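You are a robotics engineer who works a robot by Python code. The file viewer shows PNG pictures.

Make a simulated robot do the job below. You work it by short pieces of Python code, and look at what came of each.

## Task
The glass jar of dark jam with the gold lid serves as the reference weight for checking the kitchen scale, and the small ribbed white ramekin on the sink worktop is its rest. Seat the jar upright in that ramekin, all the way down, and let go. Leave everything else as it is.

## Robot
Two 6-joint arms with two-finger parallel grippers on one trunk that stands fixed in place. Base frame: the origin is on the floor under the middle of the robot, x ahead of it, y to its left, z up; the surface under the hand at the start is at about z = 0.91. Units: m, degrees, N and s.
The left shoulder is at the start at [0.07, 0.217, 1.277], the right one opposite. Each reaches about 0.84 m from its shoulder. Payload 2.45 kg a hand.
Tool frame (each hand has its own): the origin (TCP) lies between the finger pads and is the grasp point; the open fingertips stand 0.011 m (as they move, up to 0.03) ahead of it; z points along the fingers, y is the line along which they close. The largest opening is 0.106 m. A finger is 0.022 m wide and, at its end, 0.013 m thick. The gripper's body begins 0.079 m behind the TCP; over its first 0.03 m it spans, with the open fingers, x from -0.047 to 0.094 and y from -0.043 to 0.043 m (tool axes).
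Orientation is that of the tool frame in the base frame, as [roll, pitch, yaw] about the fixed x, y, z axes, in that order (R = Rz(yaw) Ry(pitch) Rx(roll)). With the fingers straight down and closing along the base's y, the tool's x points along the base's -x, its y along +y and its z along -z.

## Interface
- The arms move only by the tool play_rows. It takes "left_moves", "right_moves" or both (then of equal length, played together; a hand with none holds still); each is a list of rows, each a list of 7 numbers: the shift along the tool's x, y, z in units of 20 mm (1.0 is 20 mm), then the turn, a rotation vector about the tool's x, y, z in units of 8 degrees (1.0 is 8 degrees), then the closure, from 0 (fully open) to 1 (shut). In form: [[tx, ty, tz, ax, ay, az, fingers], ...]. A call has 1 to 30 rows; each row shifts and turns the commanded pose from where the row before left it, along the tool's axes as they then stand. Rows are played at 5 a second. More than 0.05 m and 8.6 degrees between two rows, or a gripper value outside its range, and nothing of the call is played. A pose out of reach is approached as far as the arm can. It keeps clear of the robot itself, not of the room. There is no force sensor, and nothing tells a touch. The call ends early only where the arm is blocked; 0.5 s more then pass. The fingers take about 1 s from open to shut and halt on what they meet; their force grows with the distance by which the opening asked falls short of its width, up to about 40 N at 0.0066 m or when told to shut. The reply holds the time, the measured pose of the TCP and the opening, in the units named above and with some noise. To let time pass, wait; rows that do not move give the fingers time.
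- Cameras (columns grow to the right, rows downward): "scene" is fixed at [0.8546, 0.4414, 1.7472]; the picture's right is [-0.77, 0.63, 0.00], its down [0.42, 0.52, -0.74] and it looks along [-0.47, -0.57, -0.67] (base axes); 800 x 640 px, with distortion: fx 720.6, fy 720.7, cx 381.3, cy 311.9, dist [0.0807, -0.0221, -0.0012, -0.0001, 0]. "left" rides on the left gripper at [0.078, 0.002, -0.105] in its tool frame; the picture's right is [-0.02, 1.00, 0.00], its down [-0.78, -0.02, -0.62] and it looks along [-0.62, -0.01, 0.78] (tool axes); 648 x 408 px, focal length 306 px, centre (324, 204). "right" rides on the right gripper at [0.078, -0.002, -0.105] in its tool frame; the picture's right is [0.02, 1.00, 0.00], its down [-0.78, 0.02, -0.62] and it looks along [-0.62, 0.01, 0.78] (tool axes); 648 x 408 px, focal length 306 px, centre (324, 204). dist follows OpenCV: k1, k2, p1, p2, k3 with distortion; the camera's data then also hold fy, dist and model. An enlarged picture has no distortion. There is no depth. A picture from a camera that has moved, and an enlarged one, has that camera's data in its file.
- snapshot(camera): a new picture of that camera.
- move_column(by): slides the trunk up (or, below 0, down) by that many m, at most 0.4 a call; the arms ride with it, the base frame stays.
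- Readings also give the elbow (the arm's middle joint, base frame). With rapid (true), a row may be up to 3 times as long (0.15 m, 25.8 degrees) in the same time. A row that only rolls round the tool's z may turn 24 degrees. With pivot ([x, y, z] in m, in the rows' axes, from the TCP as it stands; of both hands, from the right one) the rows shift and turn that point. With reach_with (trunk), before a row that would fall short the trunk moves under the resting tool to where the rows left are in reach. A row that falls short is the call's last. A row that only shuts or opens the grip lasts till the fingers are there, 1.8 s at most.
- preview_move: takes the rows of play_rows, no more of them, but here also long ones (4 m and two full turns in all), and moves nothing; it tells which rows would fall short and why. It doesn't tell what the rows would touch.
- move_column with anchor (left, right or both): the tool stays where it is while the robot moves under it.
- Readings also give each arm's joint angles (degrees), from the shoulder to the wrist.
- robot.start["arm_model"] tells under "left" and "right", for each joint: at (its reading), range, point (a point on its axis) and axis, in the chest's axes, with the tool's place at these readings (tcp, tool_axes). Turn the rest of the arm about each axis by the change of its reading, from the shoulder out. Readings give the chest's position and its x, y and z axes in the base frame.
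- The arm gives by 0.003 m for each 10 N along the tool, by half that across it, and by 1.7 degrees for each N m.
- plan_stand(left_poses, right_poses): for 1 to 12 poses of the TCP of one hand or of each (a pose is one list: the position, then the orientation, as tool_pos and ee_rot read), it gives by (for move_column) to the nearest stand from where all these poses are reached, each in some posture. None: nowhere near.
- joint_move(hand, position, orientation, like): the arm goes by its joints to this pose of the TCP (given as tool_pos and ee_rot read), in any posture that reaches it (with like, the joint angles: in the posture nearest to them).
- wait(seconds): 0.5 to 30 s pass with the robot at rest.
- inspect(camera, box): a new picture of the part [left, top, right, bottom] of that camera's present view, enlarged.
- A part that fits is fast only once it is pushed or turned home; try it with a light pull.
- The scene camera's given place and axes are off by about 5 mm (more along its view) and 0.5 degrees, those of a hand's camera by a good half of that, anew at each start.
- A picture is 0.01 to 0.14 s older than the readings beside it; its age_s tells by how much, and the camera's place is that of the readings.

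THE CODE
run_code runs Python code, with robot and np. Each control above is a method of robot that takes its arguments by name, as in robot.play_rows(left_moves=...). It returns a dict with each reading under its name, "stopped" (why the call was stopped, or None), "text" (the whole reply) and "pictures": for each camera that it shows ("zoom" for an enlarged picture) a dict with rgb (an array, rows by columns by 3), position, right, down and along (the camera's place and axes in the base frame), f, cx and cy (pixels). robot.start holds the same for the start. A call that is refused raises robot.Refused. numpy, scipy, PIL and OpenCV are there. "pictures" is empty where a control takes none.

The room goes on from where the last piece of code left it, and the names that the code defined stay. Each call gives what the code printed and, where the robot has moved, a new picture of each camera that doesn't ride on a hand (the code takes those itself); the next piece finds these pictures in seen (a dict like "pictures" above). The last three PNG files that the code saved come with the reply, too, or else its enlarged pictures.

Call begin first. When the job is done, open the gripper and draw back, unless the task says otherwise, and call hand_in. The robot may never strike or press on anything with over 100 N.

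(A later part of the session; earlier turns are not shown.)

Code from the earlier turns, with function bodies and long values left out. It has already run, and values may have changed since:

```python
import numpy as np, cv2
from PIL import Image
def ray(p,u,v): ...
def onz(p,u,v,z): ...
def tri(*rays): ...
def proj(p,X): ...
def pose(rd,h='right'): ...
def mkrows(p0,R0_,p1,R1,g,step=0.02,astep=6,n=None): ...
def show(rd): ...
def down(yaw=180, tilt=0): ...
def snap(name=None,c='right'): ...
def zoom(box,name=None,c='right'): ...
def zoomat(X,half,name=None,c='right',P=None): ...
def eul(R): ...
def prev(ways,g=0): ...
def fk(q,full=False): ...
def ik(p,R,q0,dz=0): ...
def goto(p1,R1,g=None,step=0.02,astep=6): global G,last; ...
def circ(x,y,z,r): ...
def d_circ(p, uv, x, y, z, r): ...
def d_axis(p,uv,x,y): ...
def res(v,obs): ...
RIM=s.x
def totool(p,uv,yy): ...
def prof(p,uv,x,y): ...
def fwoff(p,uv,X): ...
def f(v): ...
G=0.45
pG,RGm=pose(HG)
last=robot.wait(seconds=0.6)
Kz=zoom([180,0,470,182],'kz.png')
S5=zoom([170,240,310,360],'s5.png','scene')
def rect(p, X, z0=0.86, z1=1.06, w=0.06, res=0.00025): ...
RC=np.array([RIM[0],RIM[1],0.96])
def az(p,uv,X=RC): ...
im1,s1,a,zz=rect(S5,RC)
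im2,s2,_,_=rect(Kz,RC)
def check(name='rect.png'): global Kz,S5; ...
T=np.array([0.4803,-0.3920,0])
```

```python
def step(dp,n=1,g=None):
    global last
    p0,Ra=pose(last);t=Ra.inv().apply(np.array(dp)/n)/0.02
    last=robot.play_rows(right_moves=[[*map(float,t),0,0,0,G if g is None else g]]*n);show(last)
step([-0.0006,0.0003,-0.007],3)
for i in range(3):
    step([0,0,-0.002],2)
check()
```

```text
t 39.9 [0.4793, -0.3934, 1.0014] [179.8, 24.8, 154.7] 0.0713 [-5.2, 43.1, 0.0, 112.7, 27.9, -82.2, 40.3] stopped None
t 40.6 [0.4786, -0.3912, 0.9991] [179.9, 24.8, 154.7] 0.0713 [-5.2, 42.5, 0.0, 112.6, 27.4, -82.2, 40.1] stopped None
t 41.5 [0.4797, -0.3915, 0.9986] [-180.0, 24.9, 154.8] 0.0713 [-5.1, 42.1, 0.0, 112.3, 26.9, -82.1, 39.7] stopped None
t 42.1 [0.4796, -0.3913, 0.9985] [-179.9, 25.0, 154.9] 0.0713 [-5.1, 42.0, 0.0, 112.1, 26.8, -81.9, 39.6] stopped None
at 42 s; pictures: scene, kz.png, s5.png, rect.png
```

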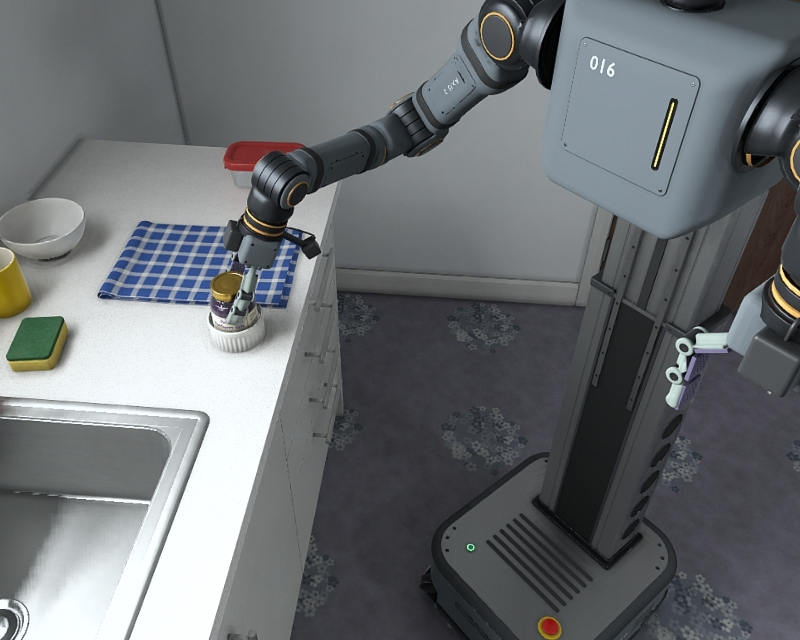

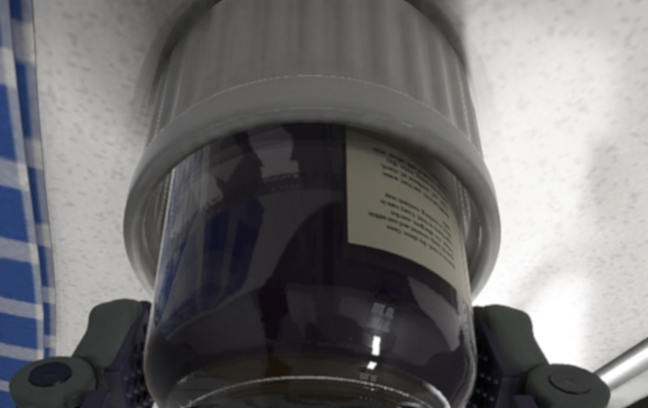

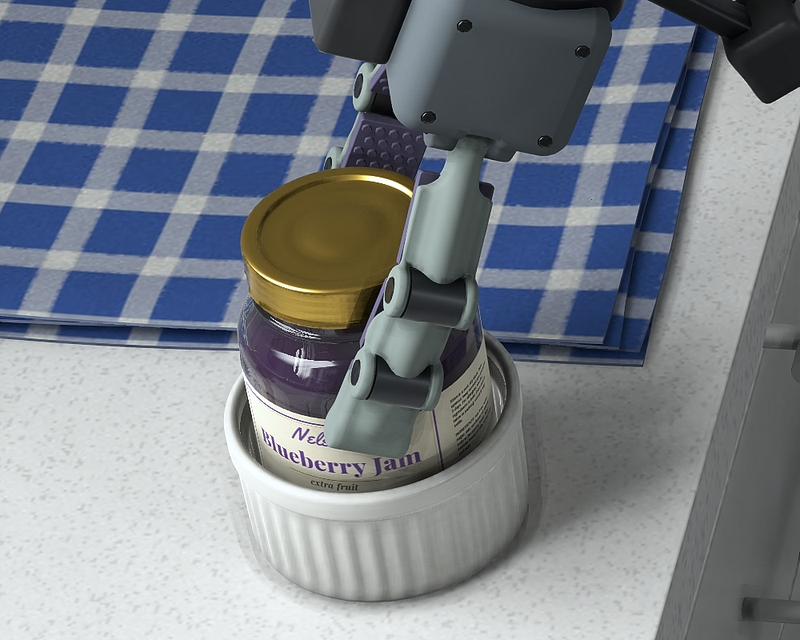

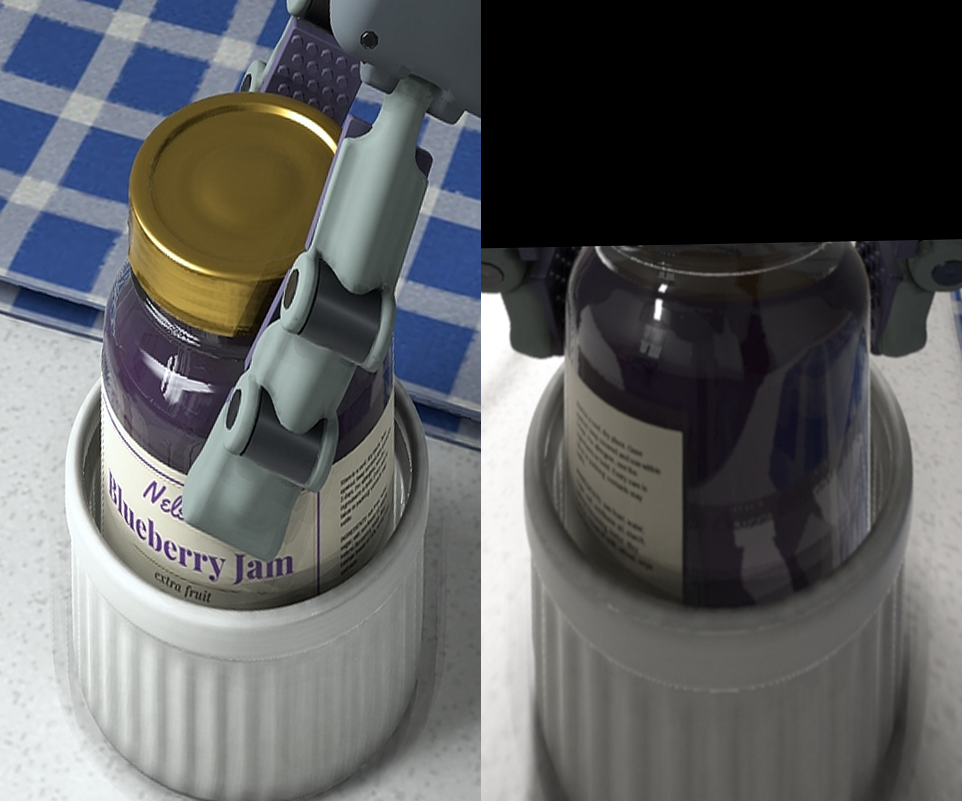

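```python
step([0,0,0.002],1)
last=robot.play_rows(right_moves=[[0,0,0,0,0,0,g] for g in [0.38,0.33,0.28,0.2,0.1,0.0,0.0]]);show(last);G=0.0
check()
```

```text
t 42.5 [0.4797, -0.3916, 0.9986] [179.9, 24.9, 154.8] 0.0713 [-5.2, 42.3, 0.0, 112.3, 27.2, -81.9, 39.8] stopped None
t 44.9 [0.4797, -0.3914, 0.997] [179.8, 25.3, 154.7] 0.1061 [-5.8, 42.7, 0.0, 112.5, 27.2, -81.1, 40.3] stopped None
at 45 s; pictures: scene, kz.png, s5.png, rect.png
```

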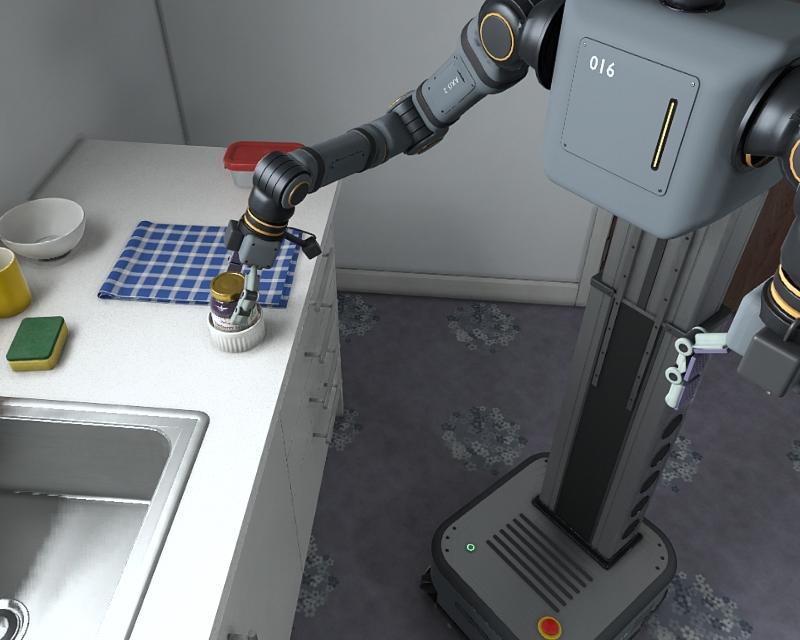

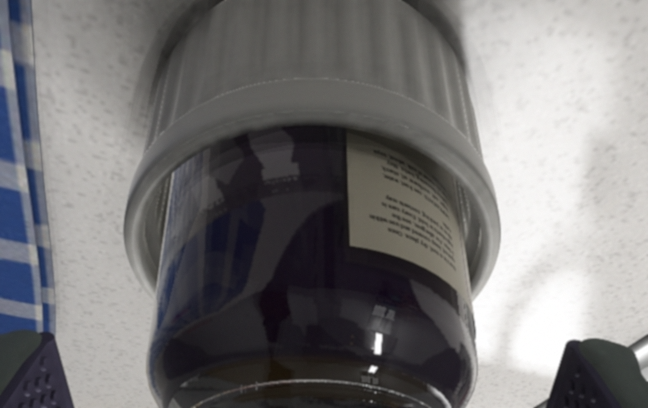

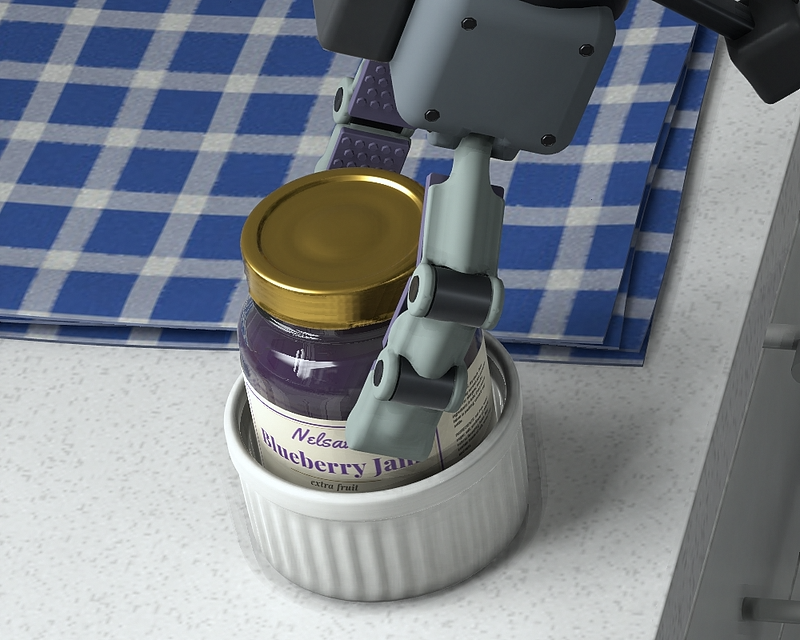

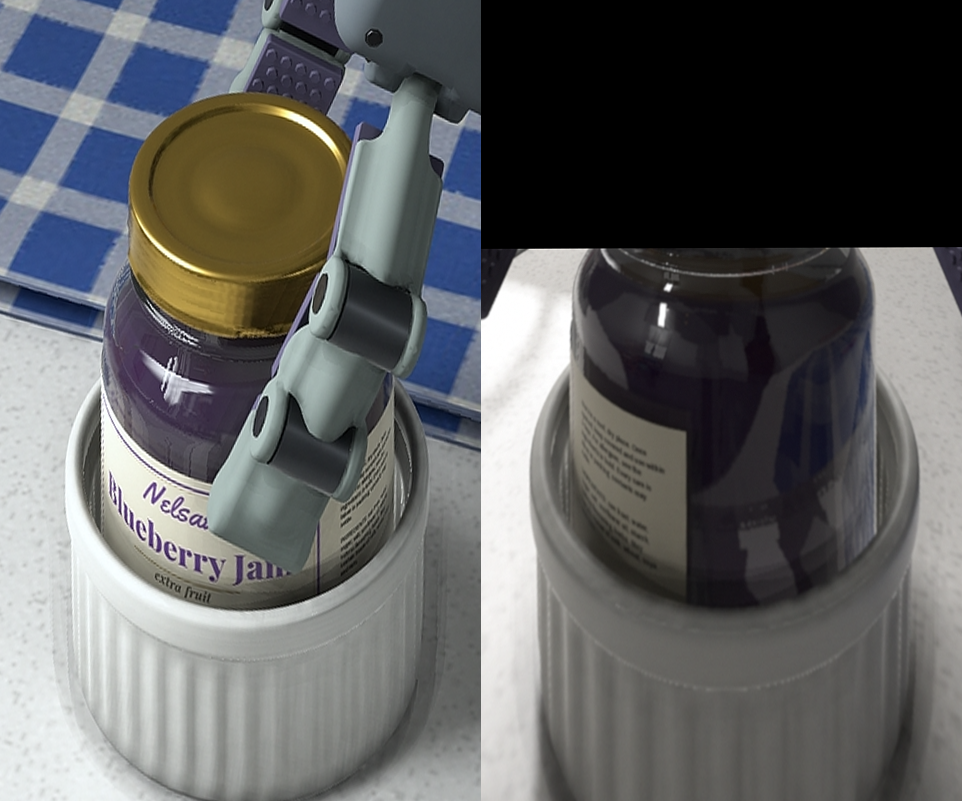

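```python
p0,Ra=pose(last)
goto(p0+[0,0,0.075],Ra,step=0.008)
last=robot.move_column(by=0.08);show(last)
goto(pose(last)[0]+np.array([0.01,-0.06,0.02]),Ra,step=0.012)
last=robot.wait(seconds=1.5)
L=snap('l.png')
Lz=zoomat(RC+[0,0,0.02],80,'lz.png',P=L)
S6=zoom([170,250,310,362],'s6.png','scene')
```

```text
t 47.3 [0.4796, -0.3911, 1.073] [179.6, 25.3, 154.7] 0.1061 [-1.8, 54.7, 0.0, 119.0, 38.7, -87.4, 47.4] stopped None
t 48.8 [0.4803, -0.3904, 1.1518] [179.6, 25.3, 154.7] 0.1061 [-2.1, 54.6, 0.0, 119.0, 38.5, -87.1, 47.4] stopped None
t 51.1 [0.489, -0.4523, 1.1731] [179.6, 25.3, 154.7] 0.1061 [-5.5, 74.2, 0.0, 112.1, 54.6, -73.3, 49.1] stopped None
at 53 s; pictures: scene, l.png, lz.png, s6.png
```

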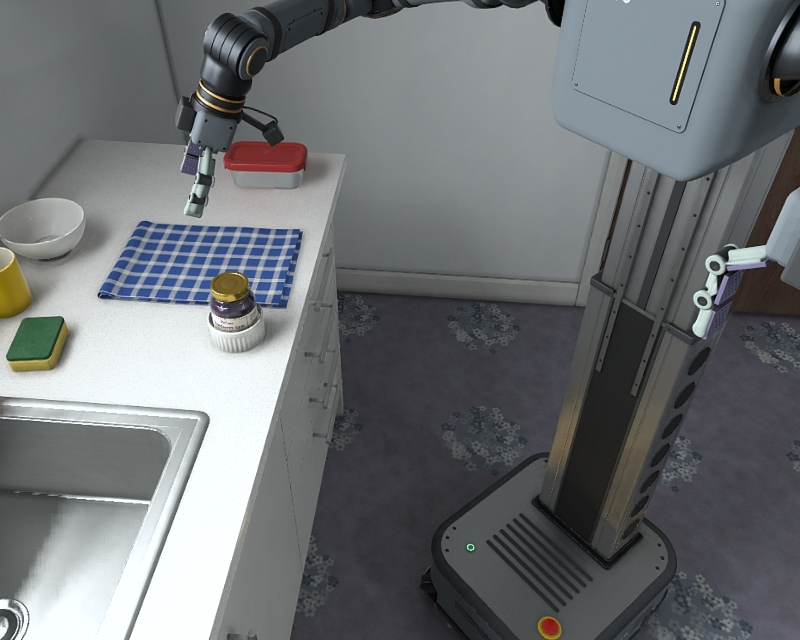

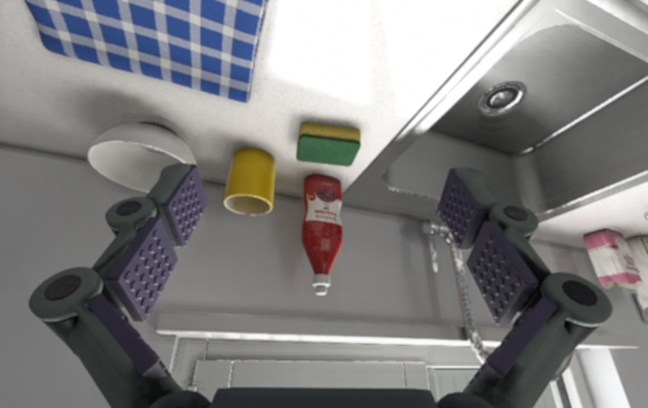

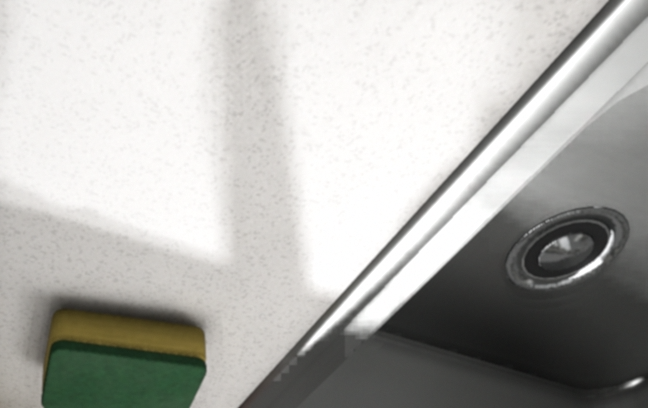

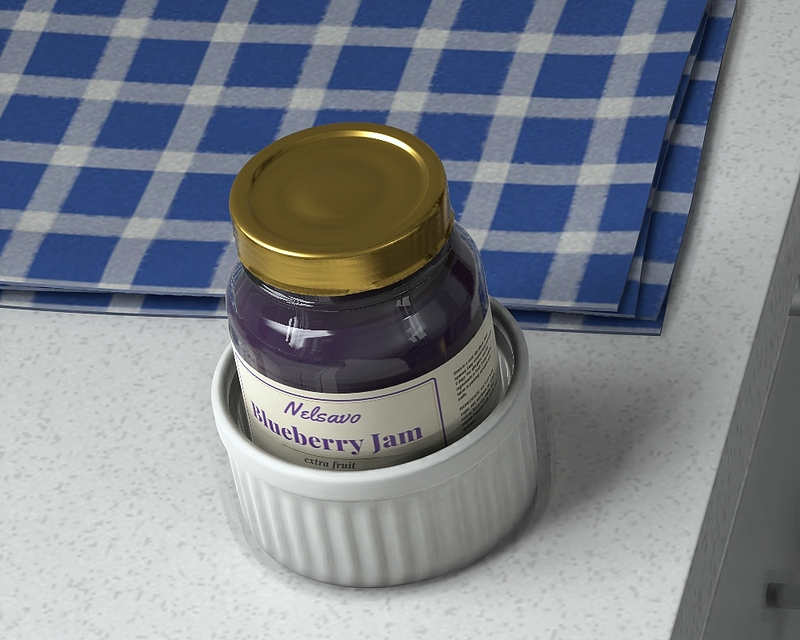

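Request:
hand_in()

```text
Handed in.
```

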